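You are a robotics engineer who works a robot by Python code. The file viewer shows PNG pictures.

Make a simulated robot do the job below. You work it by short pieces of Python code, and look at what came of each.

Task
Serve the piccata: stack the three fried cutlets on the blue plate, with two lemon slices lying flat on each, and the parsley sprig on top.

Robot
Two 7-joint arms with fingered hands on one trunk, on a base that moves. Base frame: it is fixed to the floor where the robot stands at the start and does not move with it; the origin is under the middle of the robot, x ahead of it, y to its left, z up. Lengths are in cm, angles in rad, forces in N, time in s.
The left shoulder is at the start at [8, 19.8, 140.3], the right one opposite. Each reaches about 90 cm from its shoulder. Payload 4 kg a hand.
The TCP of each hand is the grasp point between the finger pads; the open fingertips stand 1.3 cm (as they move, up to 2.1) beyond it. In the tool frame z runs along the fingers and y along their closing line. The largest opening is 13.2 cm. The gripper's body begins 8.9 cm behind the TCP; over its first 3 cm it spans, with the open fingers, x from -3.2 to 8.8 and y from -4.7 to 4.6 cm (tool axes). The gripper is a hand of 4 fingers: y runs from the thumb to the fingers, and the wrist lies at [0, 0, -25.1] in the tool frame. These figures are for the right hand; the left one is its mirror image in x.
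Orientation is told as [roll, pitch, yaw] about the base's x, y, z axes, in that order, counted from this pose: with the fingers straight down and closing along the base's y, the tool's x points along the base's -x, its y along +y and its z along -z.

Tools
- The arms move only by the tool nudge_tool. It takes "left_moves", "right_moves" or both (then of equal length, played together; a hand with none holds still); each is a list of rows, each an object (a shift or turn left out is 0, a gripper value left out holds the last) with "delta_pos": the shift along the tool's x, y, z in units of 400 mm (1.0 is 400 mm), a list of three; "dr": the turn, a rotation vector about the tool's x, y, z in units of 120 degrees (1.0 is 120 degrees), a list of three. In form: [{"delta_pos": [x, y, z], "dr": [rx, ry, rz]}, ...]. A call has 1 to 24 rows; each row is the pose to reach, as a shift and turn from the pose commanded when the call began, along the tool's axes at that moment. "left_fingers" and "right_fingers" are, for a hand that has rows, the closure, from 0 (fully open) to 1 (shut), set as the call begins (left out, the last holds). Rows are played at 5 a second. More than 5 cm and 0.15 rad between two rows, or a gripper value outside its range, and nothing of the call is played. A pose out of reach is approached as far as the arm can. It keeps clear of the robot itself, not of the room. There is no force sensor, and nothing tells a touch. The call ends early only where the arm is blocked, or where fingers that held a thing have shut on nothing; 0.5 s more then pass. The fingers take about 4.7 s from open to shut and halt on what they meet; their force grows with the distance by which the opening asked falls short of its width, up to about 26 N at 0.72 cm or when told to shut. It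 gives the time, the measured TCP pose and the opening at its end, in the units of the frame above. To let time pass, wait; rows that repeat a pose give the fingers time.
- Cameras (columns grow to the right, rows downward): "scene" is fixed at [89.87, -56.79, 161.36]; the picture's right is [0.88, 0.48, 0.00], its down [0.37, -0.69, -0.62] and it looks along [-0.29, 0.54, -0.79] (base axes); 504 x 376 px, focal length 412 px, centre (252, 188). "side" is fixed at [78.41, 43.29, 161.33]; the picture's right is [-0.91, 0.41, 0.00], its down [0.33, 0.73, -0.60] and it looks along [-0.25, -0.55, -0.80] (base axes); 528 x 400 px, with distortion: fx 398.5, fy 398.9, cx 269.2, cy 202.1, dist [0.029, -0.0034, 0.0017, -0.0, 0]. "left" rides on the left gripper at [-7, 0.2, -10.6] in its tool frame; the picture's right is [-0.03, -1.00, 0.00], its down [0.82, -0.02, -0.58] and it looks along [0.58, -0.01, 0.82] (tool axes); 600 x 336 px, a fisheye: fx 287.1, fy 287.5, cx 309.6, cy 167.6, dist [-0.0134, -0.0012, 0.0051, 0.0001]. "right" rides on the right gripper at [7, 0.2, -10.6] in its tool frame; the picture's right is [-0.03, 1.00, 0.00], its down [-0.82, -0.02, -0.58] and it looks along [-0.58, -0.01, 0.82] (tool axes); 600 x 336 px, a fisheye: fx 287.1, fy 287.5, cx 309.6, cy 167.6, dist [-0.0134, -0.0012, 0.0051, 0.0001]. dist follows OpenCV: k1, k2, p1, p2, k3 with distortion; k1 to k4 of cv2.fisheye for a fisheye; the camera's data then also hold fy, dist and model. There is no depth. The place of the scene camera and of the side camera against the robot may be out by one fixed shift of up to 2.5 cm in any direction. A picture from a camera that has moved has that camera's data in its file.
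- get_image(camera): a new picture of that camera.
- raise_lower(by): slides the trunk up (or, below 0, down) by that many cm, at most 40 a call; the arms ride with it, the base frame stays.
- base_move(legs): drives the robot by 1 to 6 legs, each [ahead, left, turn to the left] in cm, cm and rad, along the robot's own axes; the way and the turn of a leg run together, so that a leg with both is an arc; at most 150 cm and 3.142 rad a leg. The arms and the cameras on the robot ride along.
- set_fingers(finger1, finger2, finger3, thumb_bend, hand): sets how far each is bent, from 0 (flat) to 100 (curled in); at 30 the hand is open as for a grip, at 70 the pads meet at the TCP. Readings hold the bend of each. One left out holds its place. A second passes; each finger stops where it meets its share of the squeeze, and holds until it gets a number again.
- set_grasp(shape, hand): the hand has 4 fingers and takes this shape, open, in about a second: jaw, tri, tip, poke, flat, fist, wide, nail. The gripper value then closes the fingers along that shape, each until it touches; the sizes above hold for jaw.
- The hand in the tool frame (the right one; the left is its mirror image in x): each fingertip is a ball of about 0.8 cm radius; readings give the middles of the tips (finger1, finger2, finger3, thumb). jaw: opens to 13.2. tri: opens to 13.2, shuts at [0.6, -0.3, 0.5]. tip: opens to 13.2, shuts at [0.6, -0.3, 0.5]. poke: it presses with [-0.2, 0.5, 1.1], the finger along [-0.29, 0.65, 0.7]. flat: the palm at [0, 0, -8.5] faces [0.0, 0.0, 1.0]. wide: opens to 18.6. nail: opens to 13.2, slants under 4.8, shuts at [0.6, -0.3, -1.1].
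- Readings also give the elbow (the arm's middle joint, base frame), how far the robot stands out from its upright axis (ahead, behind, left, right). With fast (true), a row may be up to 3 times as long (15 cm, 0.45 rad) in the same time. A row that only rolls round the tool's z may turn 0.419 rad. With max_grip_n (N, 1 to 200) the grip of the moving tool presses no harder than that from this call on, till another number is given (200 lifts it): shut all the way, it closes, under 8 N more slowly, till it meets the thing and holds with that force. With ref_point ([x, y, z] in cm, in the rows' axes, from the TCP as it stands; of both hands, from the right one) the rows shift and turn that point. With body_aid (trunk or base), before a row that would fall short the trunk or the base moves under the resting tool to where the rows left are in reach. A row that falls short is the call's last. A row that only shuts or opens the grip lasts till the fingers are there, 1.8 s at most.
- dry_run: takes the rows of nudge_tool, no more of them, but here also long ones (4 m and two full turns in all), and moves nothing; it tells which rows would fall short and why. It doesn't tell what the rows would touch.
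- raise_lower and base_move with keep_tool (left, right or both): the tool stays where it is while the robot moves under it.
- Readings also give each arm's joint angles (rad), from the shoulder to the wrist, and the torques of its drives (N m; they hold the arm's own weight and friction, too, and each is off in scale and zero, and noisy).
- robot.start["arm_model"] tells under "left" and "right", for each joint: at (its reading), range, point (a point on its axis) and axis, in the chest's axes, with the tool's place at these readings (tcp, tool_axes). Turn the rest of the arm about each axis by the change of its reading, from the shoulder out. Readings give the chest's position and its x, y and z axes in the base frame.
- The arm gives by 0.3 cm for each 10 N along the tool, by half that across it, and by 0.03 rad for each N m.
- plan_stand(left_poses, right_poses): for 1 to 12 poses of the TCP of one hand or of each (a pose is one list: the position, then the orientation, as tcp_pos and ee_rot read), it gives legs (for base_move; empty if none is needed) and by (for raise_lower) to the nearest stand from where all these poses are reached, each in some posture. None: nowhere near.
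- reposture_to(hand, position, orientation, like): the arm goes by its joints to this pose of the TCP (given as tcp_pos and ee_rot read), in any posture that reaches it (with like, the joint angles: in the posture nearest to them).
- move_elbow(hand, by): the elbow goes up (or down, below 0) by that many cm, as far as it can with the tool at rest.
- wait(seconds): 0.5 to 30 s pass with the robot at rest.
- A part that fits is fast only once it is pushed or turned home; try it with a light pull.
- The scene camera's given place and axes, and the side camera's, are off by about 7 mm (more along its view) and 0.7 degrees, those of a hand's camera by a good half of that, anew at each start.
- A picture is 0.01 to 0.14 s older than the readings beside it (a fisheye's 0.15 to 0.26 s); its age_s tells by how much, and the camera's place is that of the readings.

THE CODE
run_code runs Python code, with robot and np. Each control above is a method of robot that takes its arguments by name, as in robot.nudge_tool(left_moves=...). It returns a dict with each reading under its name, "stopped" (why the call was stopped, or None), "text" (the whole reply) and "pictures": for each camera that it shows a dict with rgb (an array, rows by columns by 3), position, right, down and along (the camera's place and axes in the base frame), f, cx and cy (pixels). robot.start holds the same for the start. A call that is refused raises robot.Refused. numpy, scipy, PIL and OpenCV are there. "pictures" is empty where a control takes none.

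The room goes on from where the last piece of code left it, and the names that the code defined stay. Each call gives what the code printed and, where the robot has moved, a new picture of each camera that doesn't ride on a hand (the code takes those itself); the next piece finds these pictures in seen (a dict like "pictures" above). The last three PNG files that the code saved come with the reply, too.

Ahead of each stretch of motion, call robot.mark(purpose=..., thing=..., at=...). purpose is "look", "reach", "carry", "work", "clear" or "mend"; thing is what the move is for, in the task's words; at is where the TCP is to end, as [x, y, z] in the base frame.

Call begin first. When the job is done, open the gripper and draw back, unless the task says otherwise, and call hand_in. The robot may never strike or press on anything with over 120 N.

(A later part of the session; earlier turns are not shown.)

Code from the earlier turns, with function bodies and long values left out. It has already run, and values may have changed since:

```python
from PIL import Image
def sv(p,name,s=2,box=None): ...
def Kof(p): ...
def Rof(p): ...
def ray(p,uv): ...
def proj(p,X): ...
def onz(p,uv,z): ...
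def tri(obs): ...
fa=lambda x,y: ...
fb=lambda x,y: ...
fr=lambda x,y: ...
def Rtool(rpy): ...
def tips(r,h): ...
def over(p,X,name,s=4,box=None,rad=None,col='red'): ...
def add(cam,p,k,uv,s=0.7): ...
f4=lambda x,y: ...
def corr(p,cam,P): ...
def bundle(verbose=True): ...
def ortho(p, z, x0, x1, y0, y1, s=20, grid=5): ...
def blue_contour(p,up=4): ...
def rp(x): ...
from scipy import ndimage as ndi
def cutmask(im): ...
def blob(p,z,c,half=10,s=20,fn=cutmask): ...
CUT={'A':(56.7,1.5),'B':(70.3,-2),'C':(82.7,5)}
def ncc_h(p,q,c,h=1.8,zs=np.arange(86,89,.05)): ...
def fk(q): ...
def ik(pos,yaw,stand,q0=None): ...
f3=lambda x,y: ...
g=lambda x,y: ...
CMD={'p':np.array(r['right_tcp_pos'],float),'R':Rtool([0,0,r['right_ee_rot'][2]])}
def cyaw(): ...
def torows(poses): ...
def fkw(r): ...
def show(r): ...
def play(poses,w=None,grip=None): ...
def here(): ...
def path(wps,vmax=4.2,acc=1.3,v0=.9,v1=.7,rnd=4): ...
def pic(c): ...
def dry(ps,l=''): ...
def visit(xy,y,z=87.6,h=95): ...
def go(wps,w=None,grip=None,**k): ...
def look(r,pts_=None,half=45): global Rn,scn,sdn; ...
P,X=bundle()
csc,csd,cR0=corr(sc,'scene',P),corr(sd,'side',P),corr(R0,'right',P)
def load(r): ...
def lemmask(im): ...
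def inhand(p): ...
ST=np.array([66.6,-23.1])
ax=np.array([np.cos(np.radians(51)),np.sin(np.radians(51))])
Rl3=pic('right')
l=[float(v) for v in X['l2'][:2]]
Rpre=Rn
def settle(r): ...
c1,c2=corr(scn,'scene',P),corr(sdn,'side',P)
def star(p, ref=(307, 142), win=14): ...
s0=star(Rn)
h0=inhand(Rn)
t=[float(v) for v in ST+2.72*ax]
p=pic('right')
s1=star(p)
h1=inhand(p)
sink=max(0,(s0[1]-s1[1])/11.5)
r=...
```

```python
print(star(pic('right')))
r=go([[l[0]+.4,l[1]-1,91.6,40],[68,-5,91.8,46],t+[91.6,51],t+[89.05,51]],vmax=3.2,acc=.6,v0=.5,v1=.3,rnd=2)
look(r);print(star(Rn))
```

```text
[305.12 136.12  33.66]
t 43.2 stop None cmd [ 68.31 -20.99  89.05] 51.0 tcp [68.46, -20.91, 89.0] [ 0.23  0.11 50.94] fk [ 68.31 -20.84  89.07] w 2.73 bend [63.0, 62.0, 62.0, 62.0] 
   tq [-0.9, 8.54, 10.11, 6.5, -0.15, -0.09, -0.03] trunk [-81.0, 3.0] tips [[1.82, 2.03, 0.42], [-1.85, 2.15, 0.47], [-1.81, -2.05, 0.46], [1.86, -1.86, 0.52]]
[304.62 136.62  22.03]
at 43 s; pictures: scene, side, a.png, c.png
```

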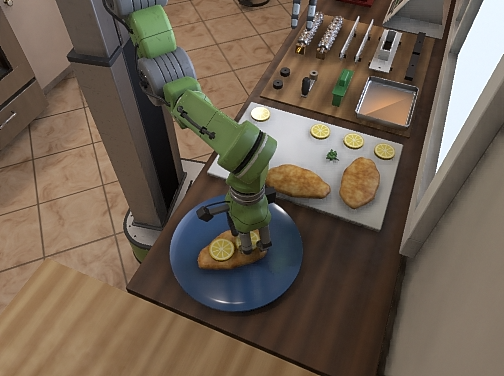

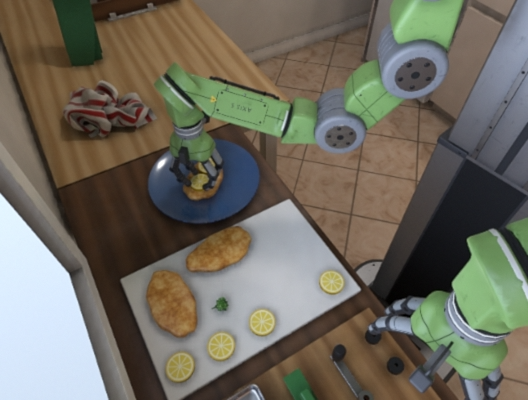

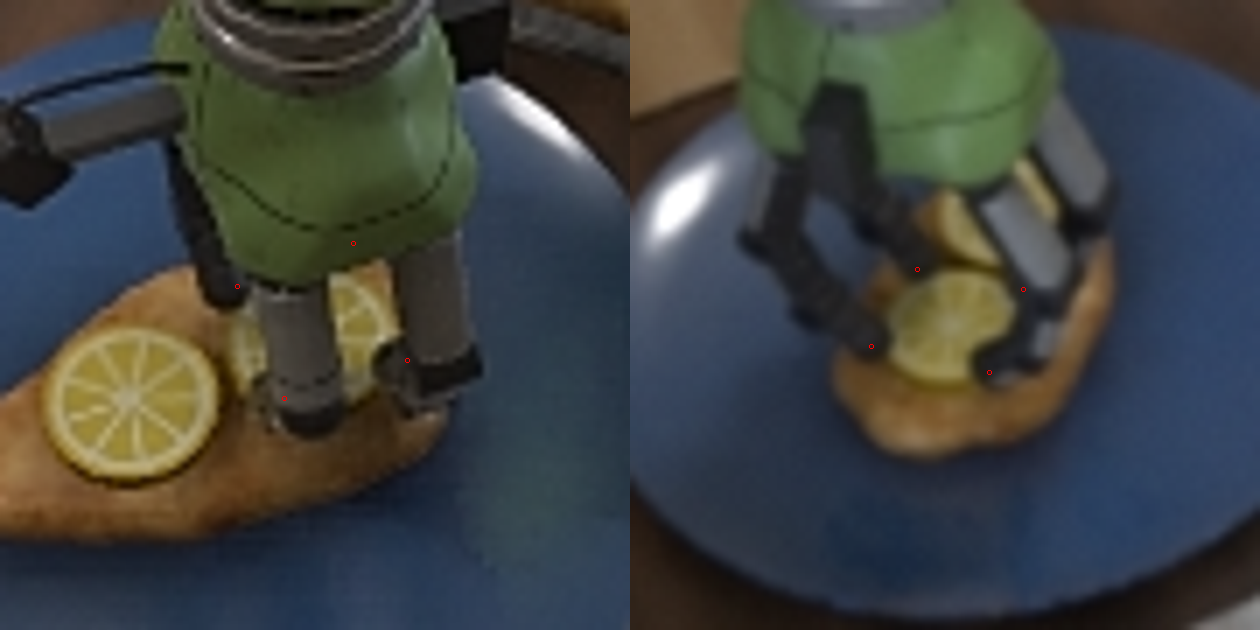

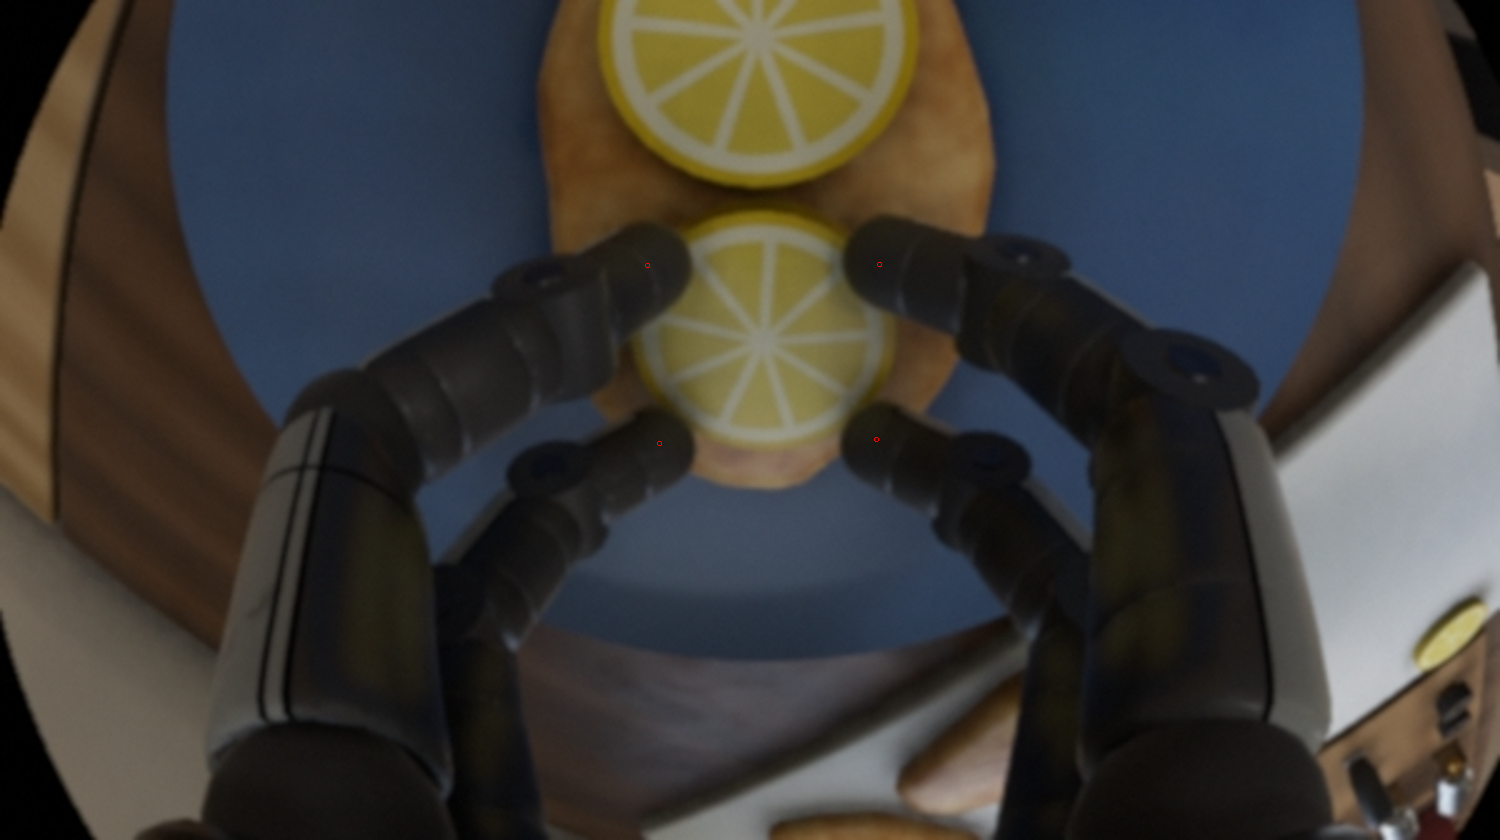

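```python
robot.mark(purpose='clear',thing='lemon slice',at=t+[89.05])
r=play([here()],w=5.3)
assert r['right_width']>4.4
CB={k:[blob(p,87.1,c) for p in(csc,csd)] for k,c in CUT.items()}
B_=[float(v) for v in (CB['B'][0]['c']+CB['B'][1]['c'])/2];print(B_)
robot.mark(purpose='reach',thing='second fried cutlet',at=B_+[87.72])
wp=[t+[93,51],B_+[93.5,10],B_+[87.72,10]]
print(len(path(wp,rnd=3,v1=.35,acc=.9,vmax=3.2)))
r=go(wp,w=10.3,rnd=3,v1=.35,acc=.9,vmax=3.2)
look(r)
```

```text
t 44.2 stop None cmd [ 68.31 -20.99  89.05] 51.0 tcp [68.46, -20.91, 89.0] [ 0.34  0.11 50.94] fk [ 68.31 -20.84  89.07] w 5.16 bend [54.0, 54.0, 54.0, 54.0] 
   tq [-0.87, 8.85, 10.03, 6.27, -0.14, -0.07, -0.04] trunk [-81.0, 3.0] tips [[1.79, 3.47, 0.5], [-1.75, 3.39, 0.59], [-1.82, -3.38, 0.57], [1.96, -3.37, 0.67]]
[70.0711742237444, -1.8481844126374303]
12
t 47.0 stop None cmd [70.07 -1.85 87.72] 10.0 tcp [70.31, -1.82, 87.76] [-0.17  0.17 10.2 ] fk [70.   -1.96 87.8 ] w 10.24 bend [39.0, 39.0, 39.0, 39.0] 
   tq [-0.36, 7.36, 8.55, 6.24, -0.08, -0.1, -0.03] trunk [-81.0, 3.0] tips [[1.8, 6.03, 0.58], [-1.8, 6.04, 0.53], [-1.78, -5.86, 0.62], [1.97, -5.97, 0.62]]
at 47 s; pictures: scene, side, a.png, c.png
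```

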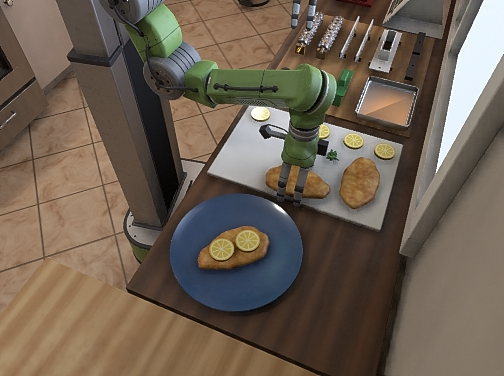

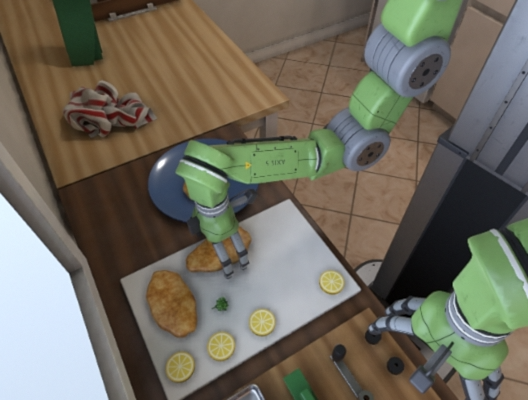

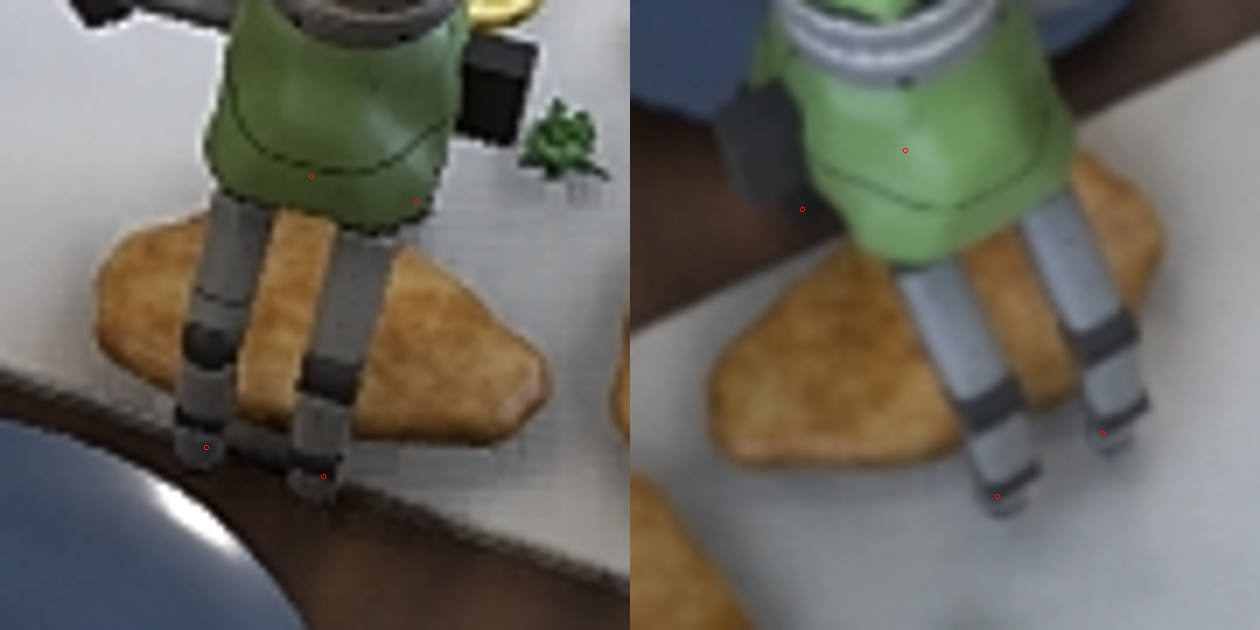

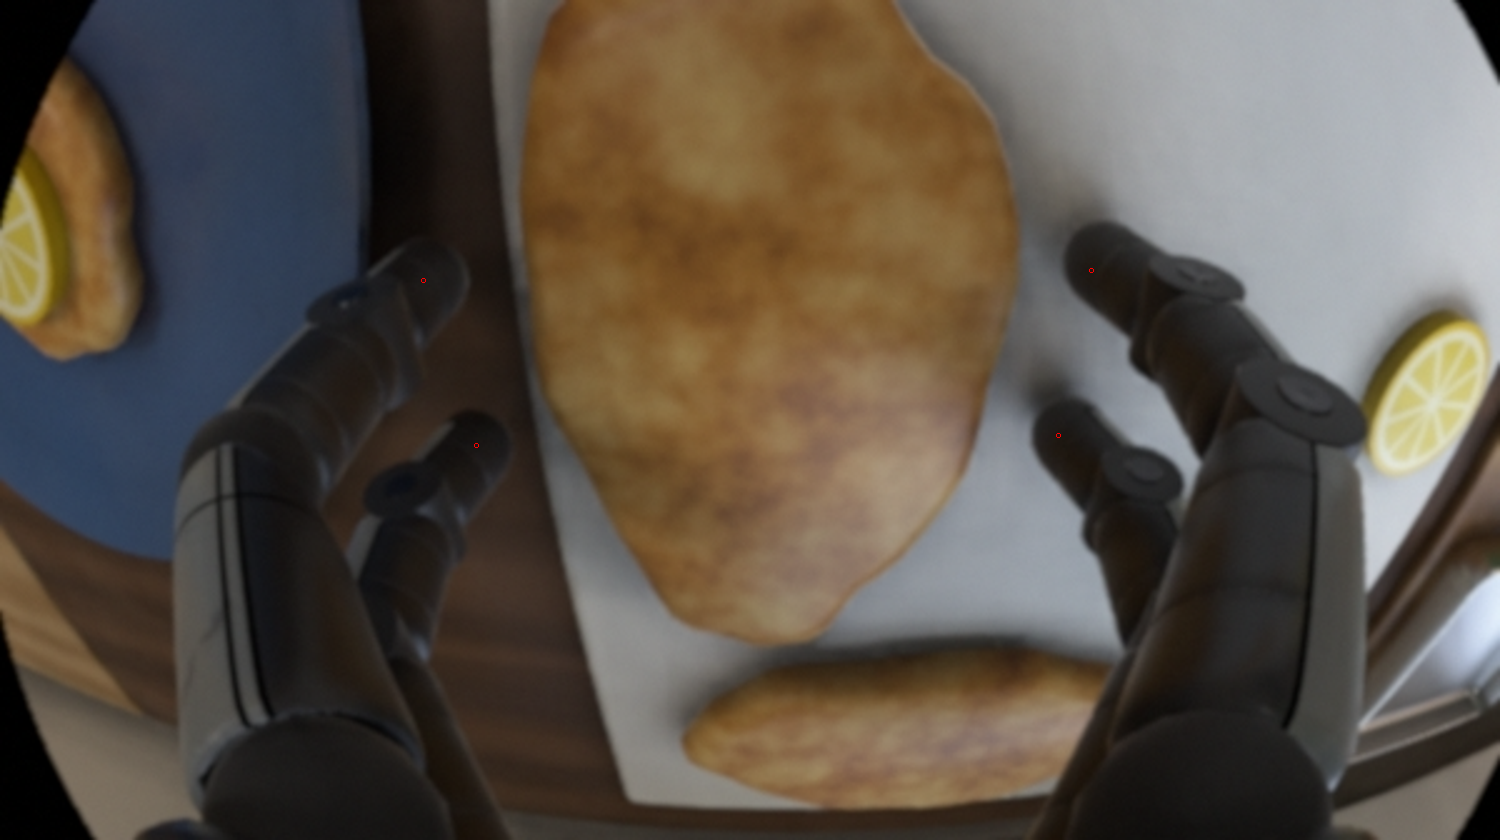

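```python
r=play([here()],w=0,grip=9)
look(r);RB=Rn
c1=corr(scn,'scene',P)
Image.fromarray(ortho(c1,87.95,57,77,-33,-13,30)).save('b.png')
```

```text
t 49.2 stop None cmd [70.07 -1.85 87.72] 10.0 tcp [70.29, -1.85, 87.72] [-0.23  0.17 10.2 ] fk [70.03 -1.98 87.79] w 7.56 bend [46.0, 48.0, 48.0, 47.0] 
   tq [-0.67, 8.09, 9.07, 6.8, -0.16, -0.13, -0.04] trunk [-81.0, 3.0] tips [[1.77, 4.63, 0.51], [-1.8, 4.41, 0.47], [-1.82, -4.53, 0.51], [1.9, -4.68, 0.55]]
at 49 s; pictures: scene, side, a.png, c.png, b.png
```

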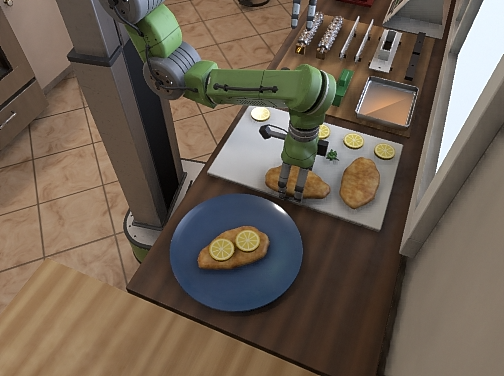

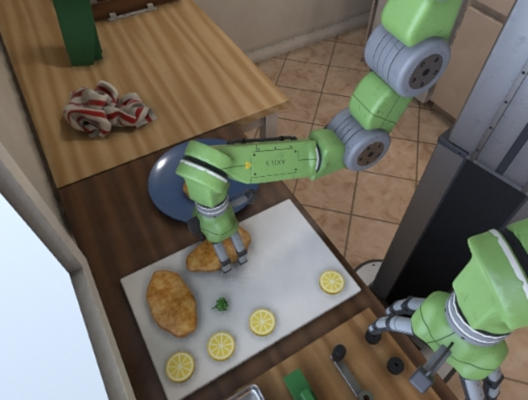

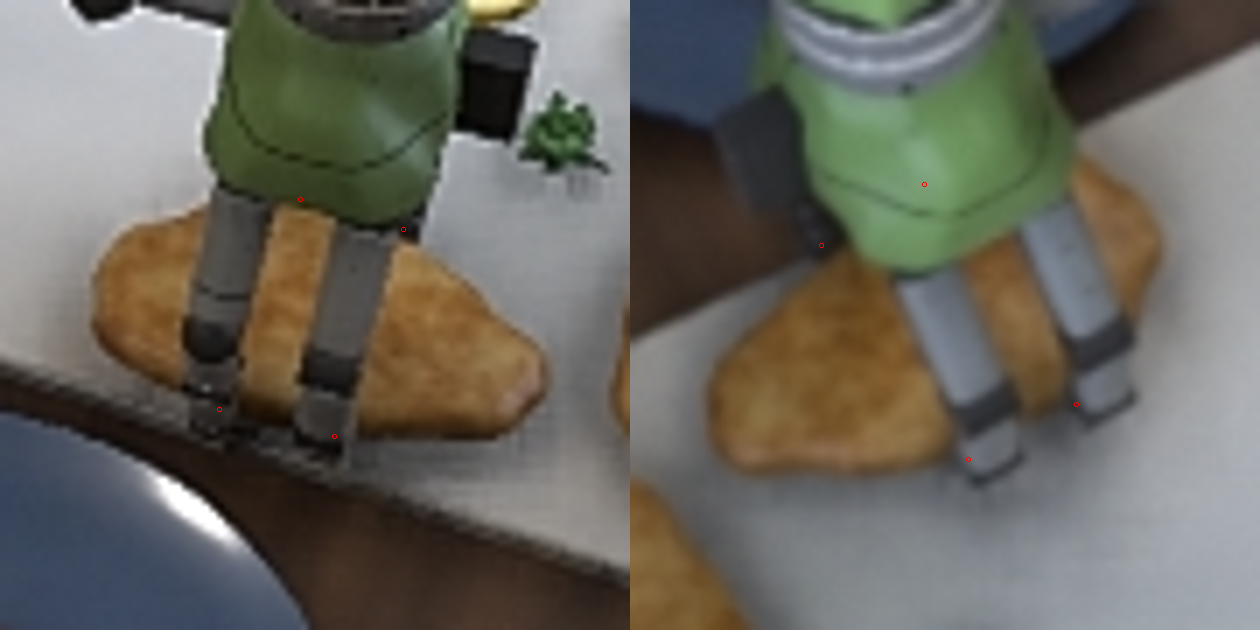

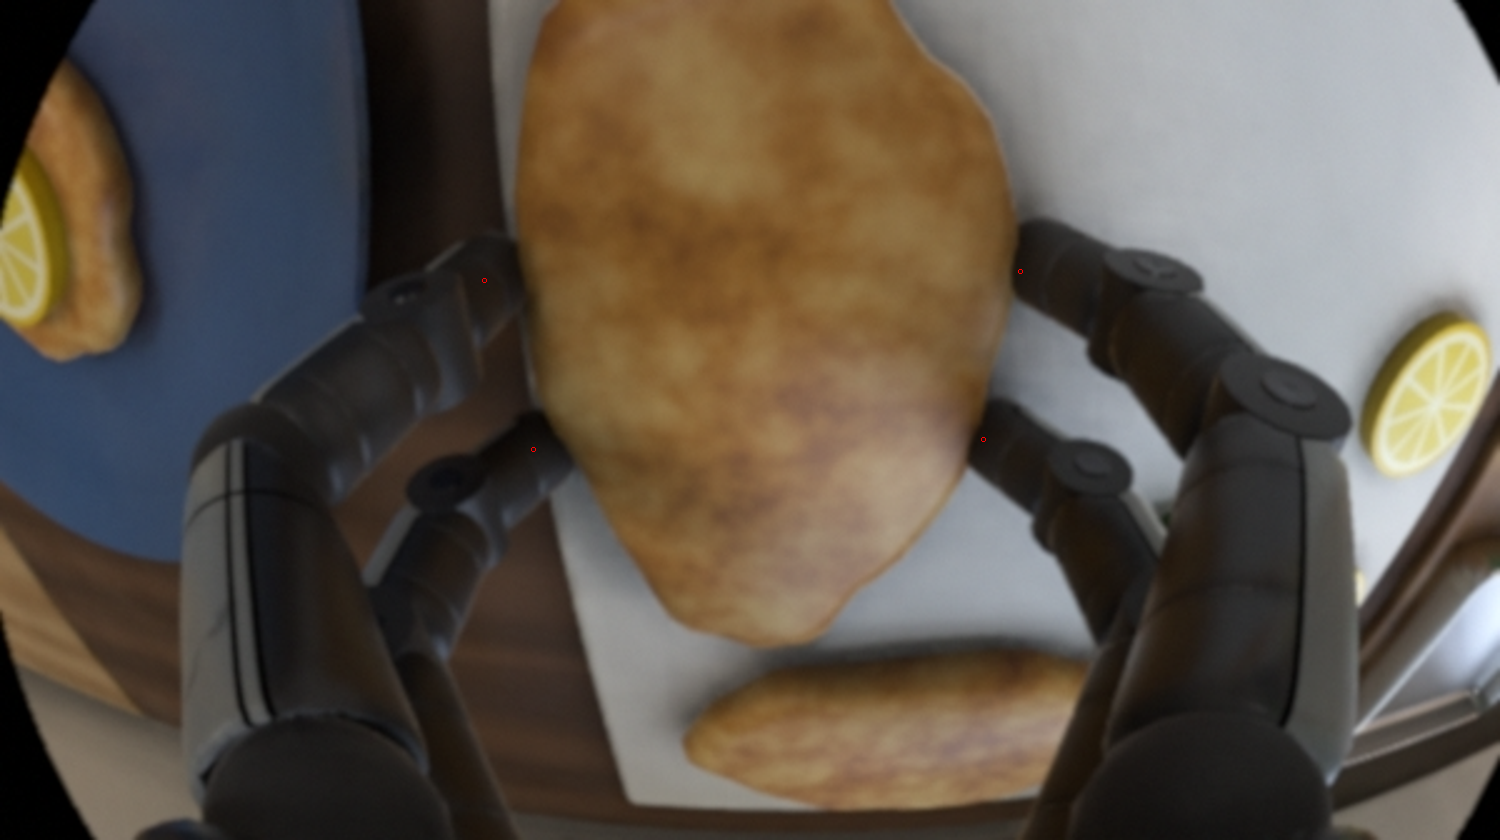

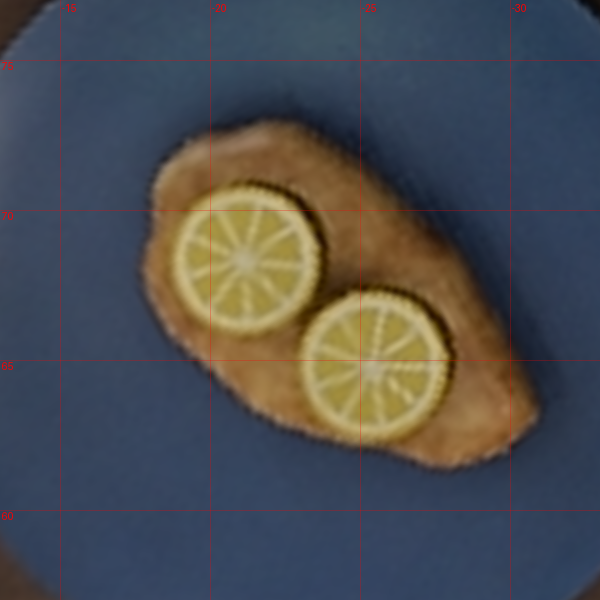

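```python
t=[66.55,-23.15]
robot.mark(purpose='carry',thing='second fried cutlet',at=t+[89.5])
r=go([B_+[94,10],t+[94,51],t+[89.5,51]],vmax=3.2,acc=.7,v0=.6,v1=.3,rnd=3)
look(r)
```

```text
t 52.4 stop None cmd [ 66.55 -23.15  89.5 ] 51.0 tcp [66.59, -23.28, 89.6] [ 0.11  0.11 50.88] fk [ 66.5  -23.1   89.46] w 7.56 bend [46.0, 48.0, 48.0, 47.0] 
   tq [-1.05, 8.59, 10.92, 6.64, -0.18, -0.11, -0.01] trunk [-81.0, 3.0] tips [[1.77, 4.63, 0.51], [-1.8, 4.41, 0.47], [-1.82, -4.53, 0.51], [1.9, -4.68, 0.55]]
at 52 s; pictures: scene, side, a.png, c.png
```

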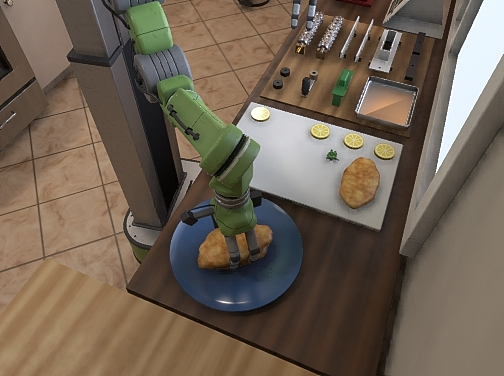

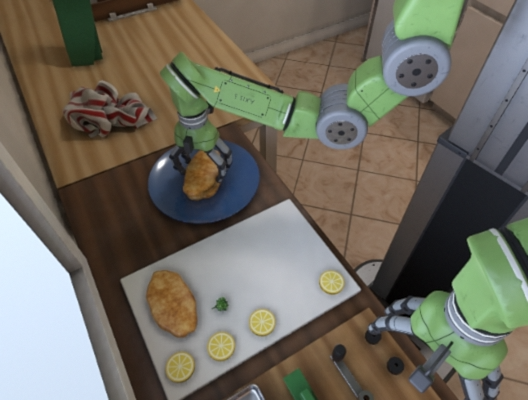

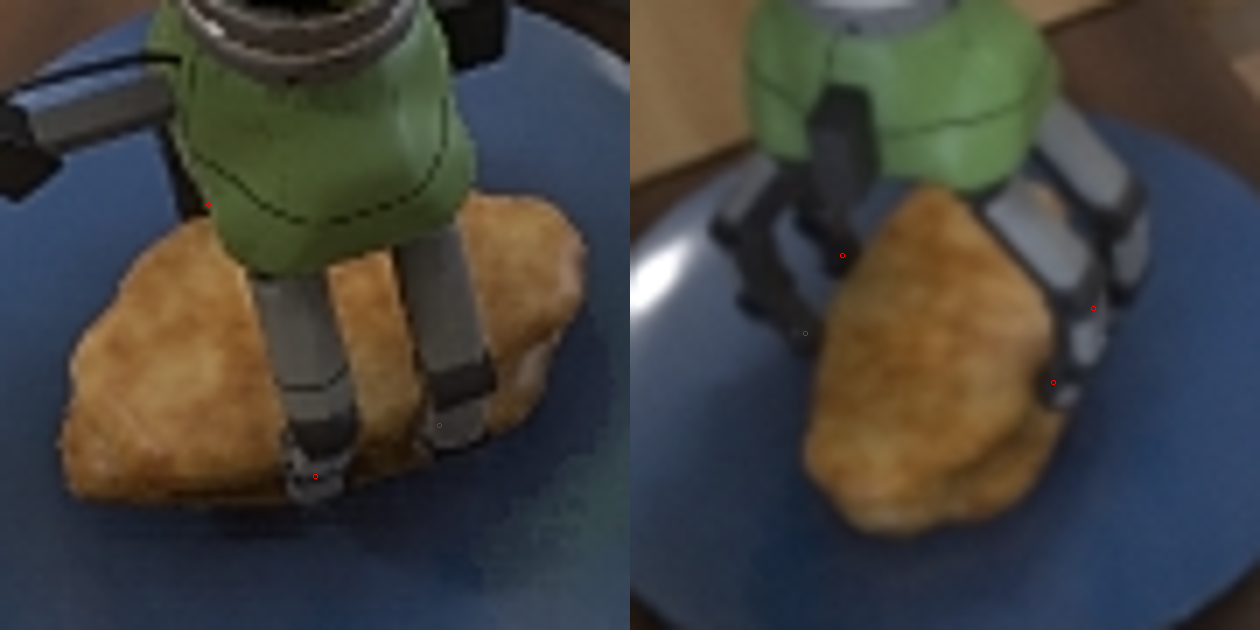

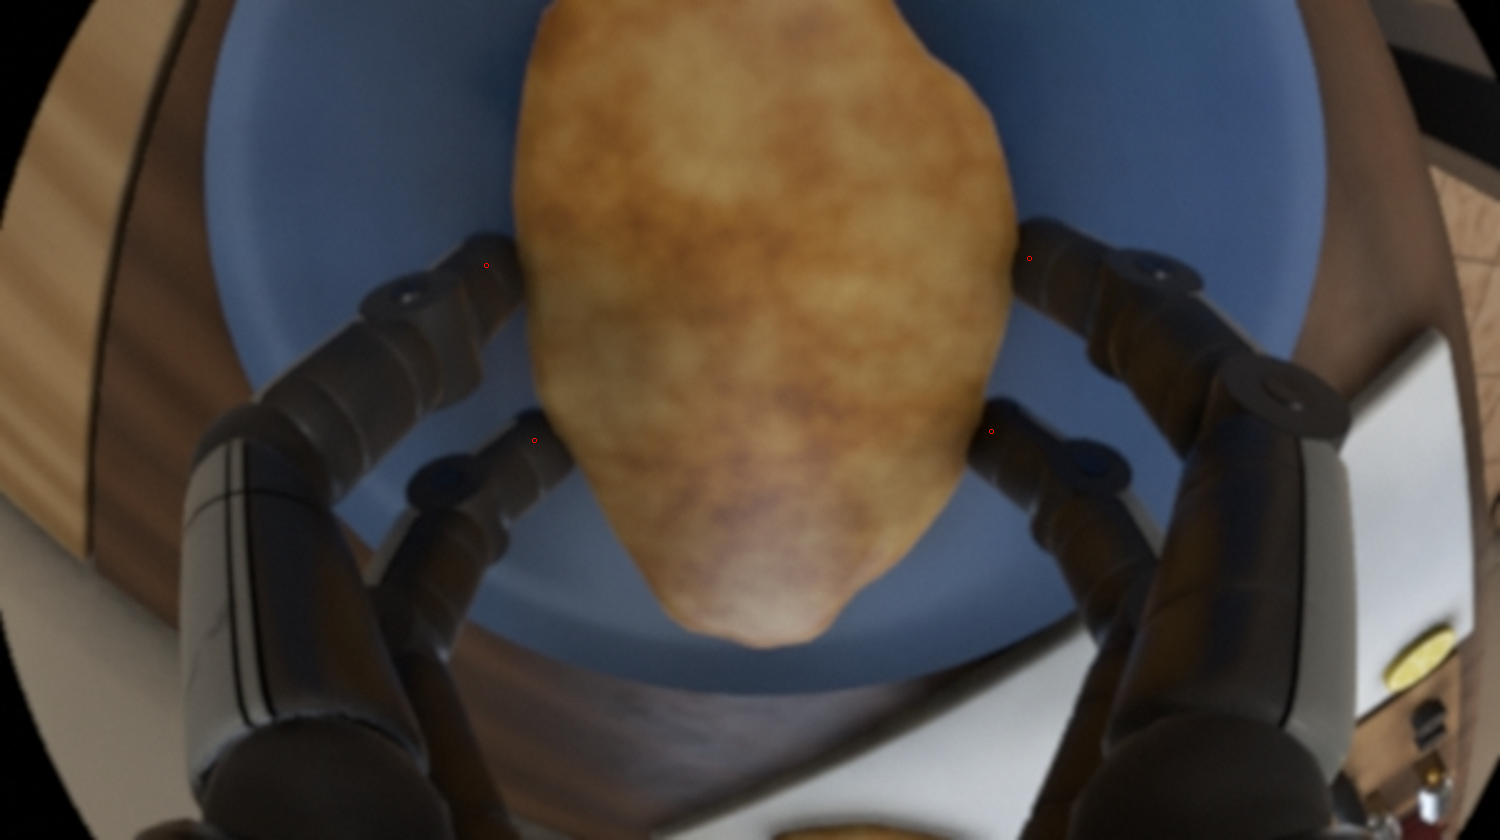

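```python
robot.mark(purpose='clear',thing='second fried cutlet',at=t+[93.3])
r=play([t+[89.42,51]],w=9.5)
assert r['right_width']>8.6
r=go([t+[93.3,51]],v1=1.5)
l=[float(v) for v in X['l1'][:2]]
robot.mark(purpose='reach',thing='lemon slice',at=l+[87.5])
r=go([[67.5,-7,94,51],l+[92,51],l+[87.5,51]],w=5.3,rnd=3,v1=.35,acc=1.1)
look(r);print(star(Rn))
c1,c2=corr(scn,'scene',P),corr(sdn,'side',P)
print([ncc_h(c1,c2,ST+k*ax,1.5,np.arange(88.5,91,.05)) for k in(-4,-2,0,2,3.5)])
Image.fromarray(np.hstack([ortho(c,89.5,57,77,-33,-13,30) for c in(c1,c2)])).save('b.png')
```

```text
t 53.7 stop None cmd [ 66.55 -23.15  89.42] 51.0 tcp [66.56, -23.13, 89.41] [ 0.11  0.11 50.88] fk [ 66.47 -23.1   89.38] w 9.23 bend [41.0, 41.0, 42.0, 42.0] 
   tq [-0.77, 8.83, 9.92, 6.46, -0.14, -0.08, -0.05] trunk [-81.2, 2.8] tips [[1.83, 5.55, 0.46], [-1.84, 5.54, 0.45], [-1.82, -5.45, 0.48], [1.91, -5.64, 0.49]]
t 54.8 stop None cmd [ 66.55 -23.15  93.3 ] 51.0 tcp [66.55, -23.1, 93.26] [ 0.    0.11 50.88] fk [ 66.46 -23.03  93.29] w 9.24 bend [41.0, 41.0, 41.0, 42.0] 
   tq [-0.2, 8.33, 10.76, 6.0, -0.23, -0.04, -0.07] trunk [-81.2, 2.8] tips [[1.83, 5.55, 0.46], [-1.84, 5.54, 0.45], [-1.82, -5.45, 0.48], [1.91, -5.64, 0.49]]
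t 58.1 stop None cmd [52.23 14.06 87.5 ] 51.0 tcp [52.16, 14.33, 87.62] [ 0.11  0.11 50.88] fk [52.15 14.29 87.71] w 5.31 bend [54.0, 54.0, 54.0, 54.0] 
   tq [-0.31, 1.98, 5.03, 5.37, -0.17, -0.17, -0.02] trunk [-81.2, 2.8] tips [[1.71, 3.34, 0.43], [-1.81, 3.45, 0.51], [-1.75, -3.34, 0.5], [1.93, -3.38, 0.52]]
[307.12 140.12  33.83]
[(np.float64(89.35), np.float64(0.96)), (np.float64(89.3), np.float64(0.94)), (np.float64(89.35), np.float64(0.9)), (np.float64(89.35), np.float64(0.9)), (np.float64(89.3), np.float64(0.89))]
at 58 s; pictures: scene, side, a.png, c.png, b.png
```

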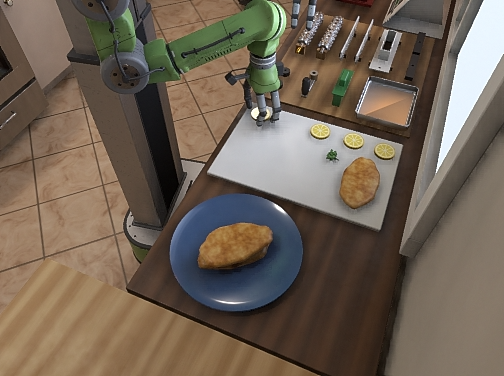

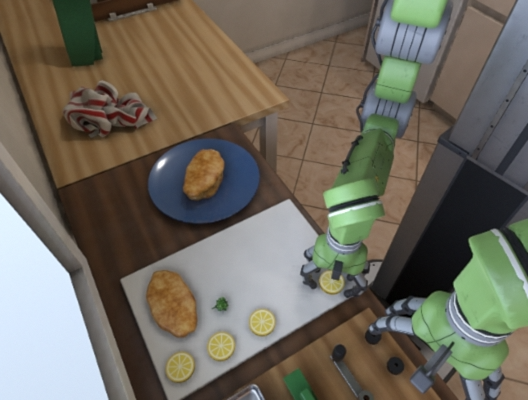

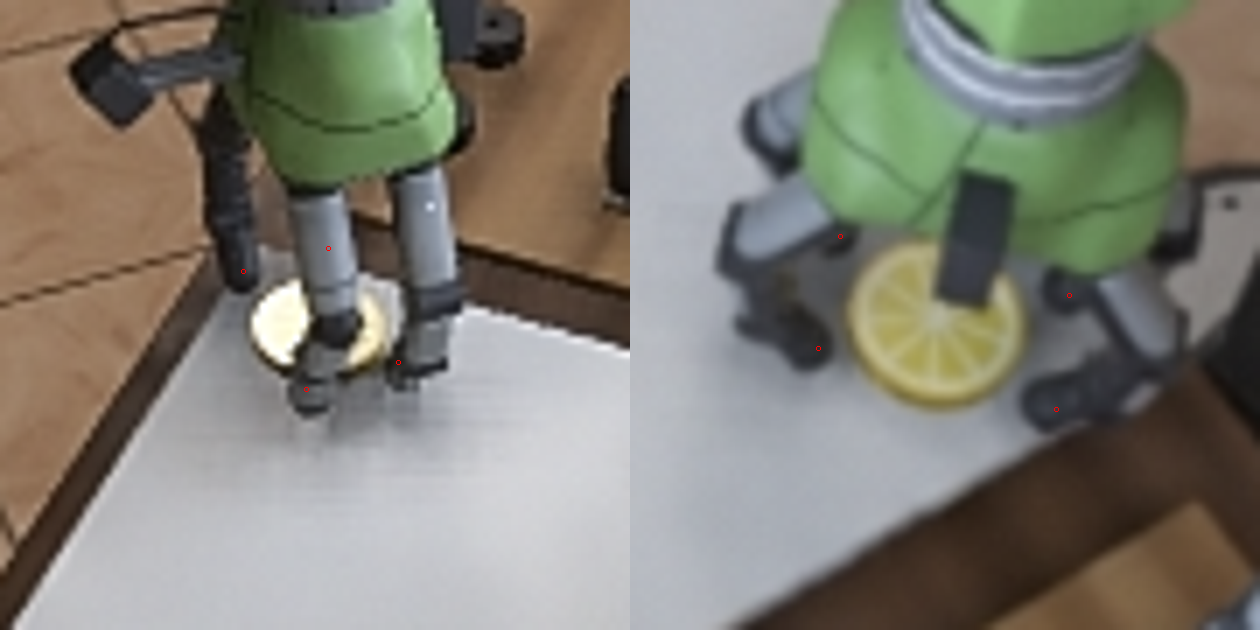

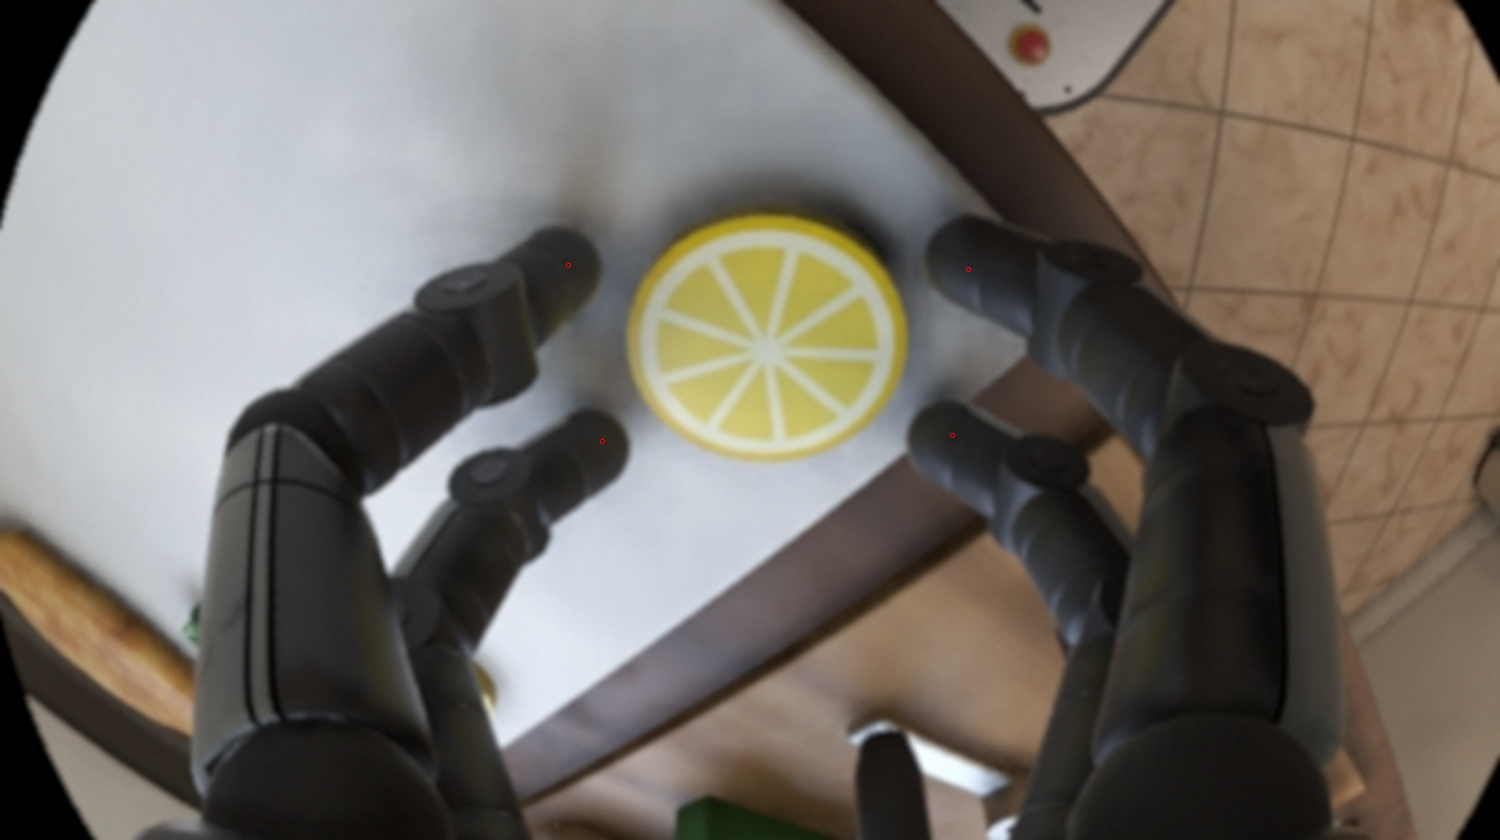

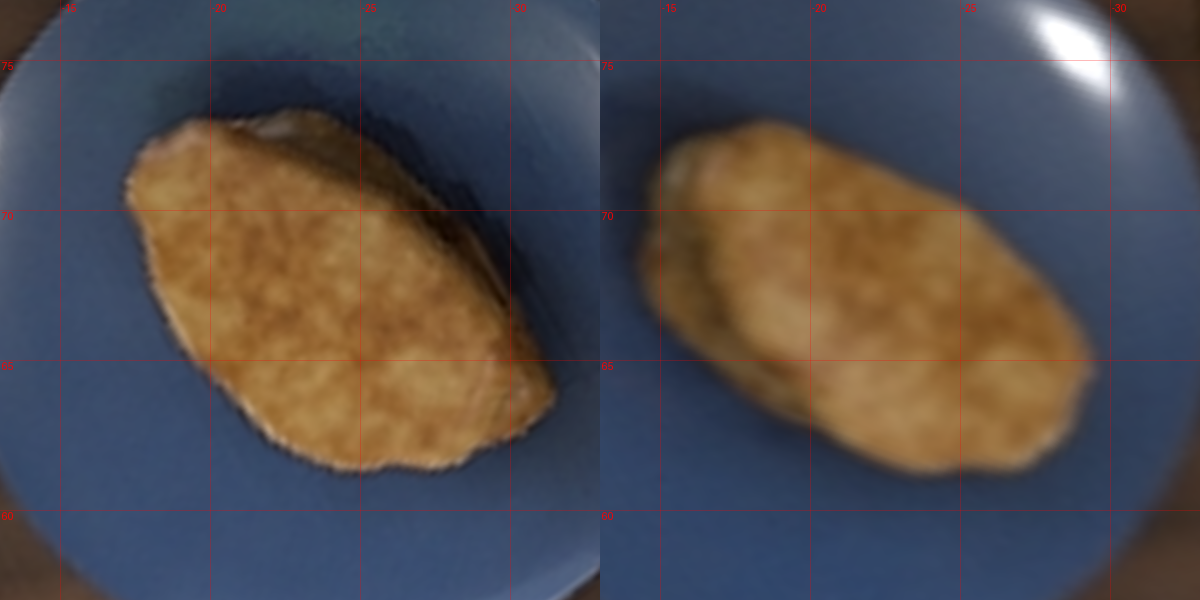

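```python
ST=np.array([66.53,-23.22])
r=play([here()],w=0,grip=4)
assert 2.6<r['right_width']<3.6
t=[float(v) for v in ST-2.75*ax]
robot.mark(purpose='carry',thing='lemon slice',at=t+[91.2])
wp=[l+[91.3,51],[67.5,-7,93,51],t+[94,51],t+[91.2,51]]
kw=dict(vmax=3.5,acc=.6,v0=.45,v1=.3,rnd=2)
print(len(path(wp,**kw)))
r=go(wp,**kw)
look(r);print(star(Rn))
```

```text
t 60.0 stop None cmd [52.23 14.06 87.5 ] 51.0 tcp [52.15, 14.33, 87.59] [ 0.11  0.11 50.88] fk [52.24 14.31 87.76] w 3.31 bend [60.0, 60.0, 61.0, 61.0] 
   tq [-0.43, 1.95, 5.8, 5.12, -0.27, -0.06, -0.07] trunk [-81.2, 2.8] tips [[1.81, 2.52, 0.5], [-1.89, 2.51, 0.47], [-1.86, -2.28, 0.45], [1.9, -2.24, 0.5]]
20
t 64.2 stop None cmd [ 64.8  -25.36  91.2 ] 51.0 tcp [64.67, -25.29, 91.24] [ 0.11  0.11 50.88] fk [ 64.6  -25.27  91.22] w 2.58 bend [63.0, 63.0, 62.0, 63.0] 
   tq [-0.86, 8.0, 10.16, 6.53, -0.08, -0.18, 0.0] trunk [-81.2, 2.8] tips [[1.84, 2.09, 0.58], [-1.79, 2.11, 0.41], [-1.81, -2.09, 0.55], [1.88, -1.91, 0.52]]
[304.62 135.38  26.9 ]
at 64 s; pictures: scene, side, a.png, c.png
```

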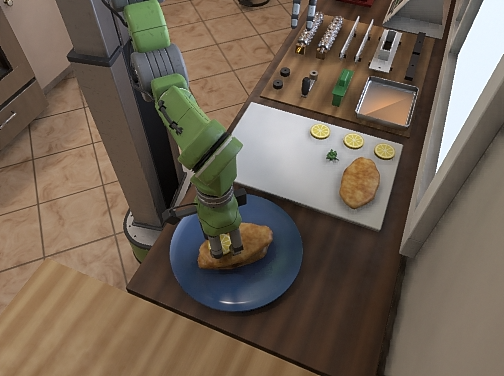

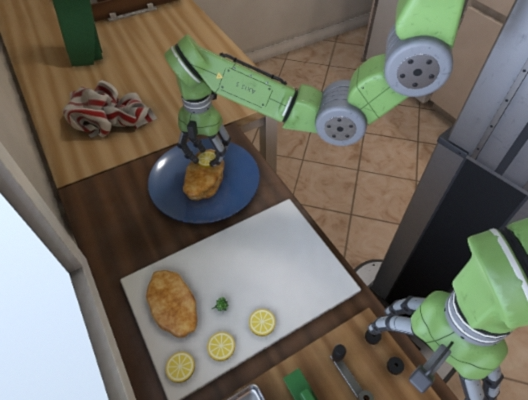

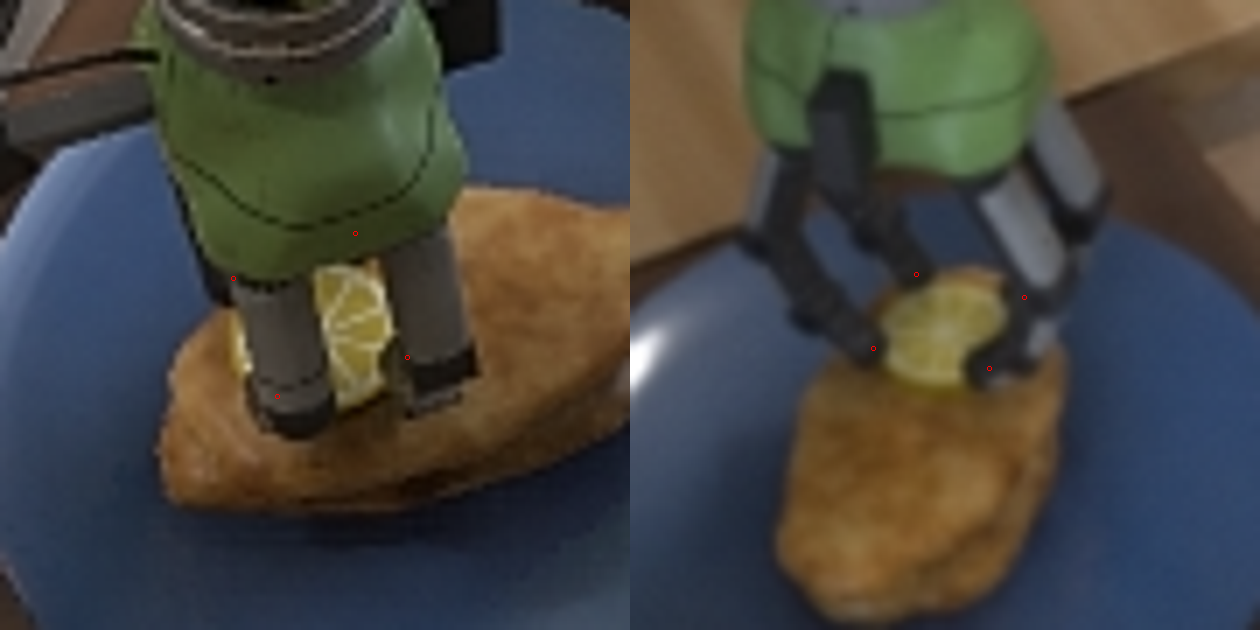

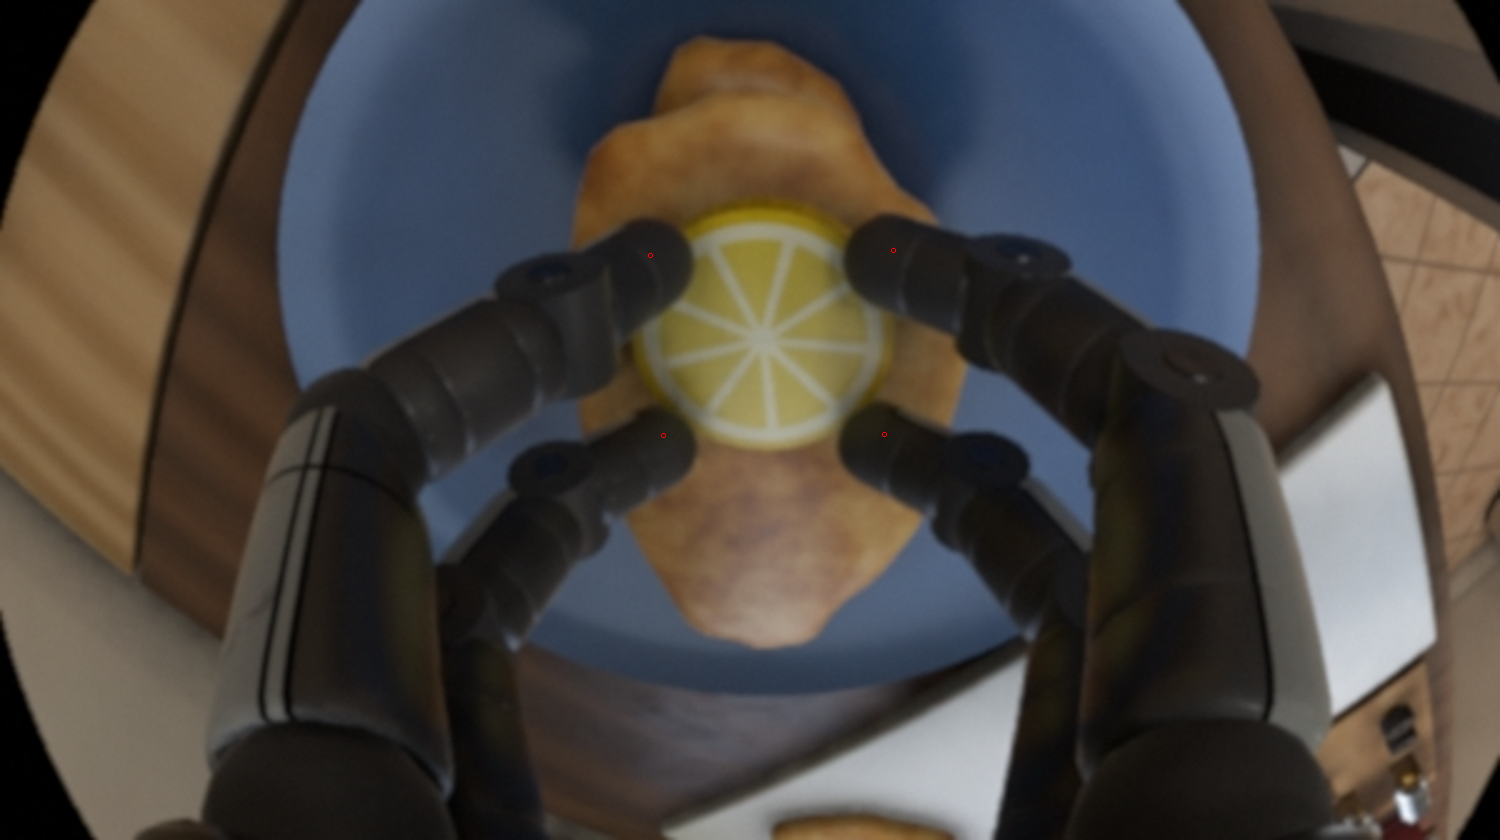

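```python
robot.mark(purpose='clear',thing='lemon slice',at=t+[91.2])
r=play([here()],w=5.3)
assert r['right_width']>4.4
l=[float(v) for v in X['l3'][:2]-.1*ax]
robot.mark(purpose='reach',thing='lemon slice',at=l+[87.48])
r=go([t+[94.7,51],[68.5,-6,94.2,50],l+[92.5,48],l+[87.48,48]],rnd=3,v1=.35,acc=1.1)
look(r);print(star(Rn))
```

```text
t 65.2 stop None cmd [ 64.8  -25.36  91.2 ] 51.0 tcp [64.65, -25.29, 91.22] [ 0.11  0.11 50.88] fk [ 64.69 -25.27  91.28] w 5.28 bend [54.0, 54.0, 54.0, 54.0] 
   tq [-0.63, 8.7, 10.18, 6.1, -0.16, -0.1, -0.04] trunk [-81.2, 2.8] tips [[1.81, 3.39, 0.47], [-1.86, 3.43, 0.52], [-1.77, -3.31, 0.49], [1.95, -3.43, 0.5]]
t 68.7 stop None cmd [68.26 15.83 87.48] 48.0 tcp [68.19, 15.86, 87.67] [ 0.23  0.   48.13] fk [68.12 15.97 87.72] w 5.3 bend [54.0, 54.0, 54.0, 54.0] 
   tq [-1.32, 7.86, 8.39, 5.88, 0.01, -0.03, -0.03] trunk [-81.2, 2.8] tips [[1.81, 3.39, 0.47], [-1.86, 3.43, 0.52], [-1.77, -3.31, 0.49], [1.95, -3.43, 0.5]]
[305.38 143.12  30.38]
at 69 s; pictures: scene, side, a.png, c.png
```

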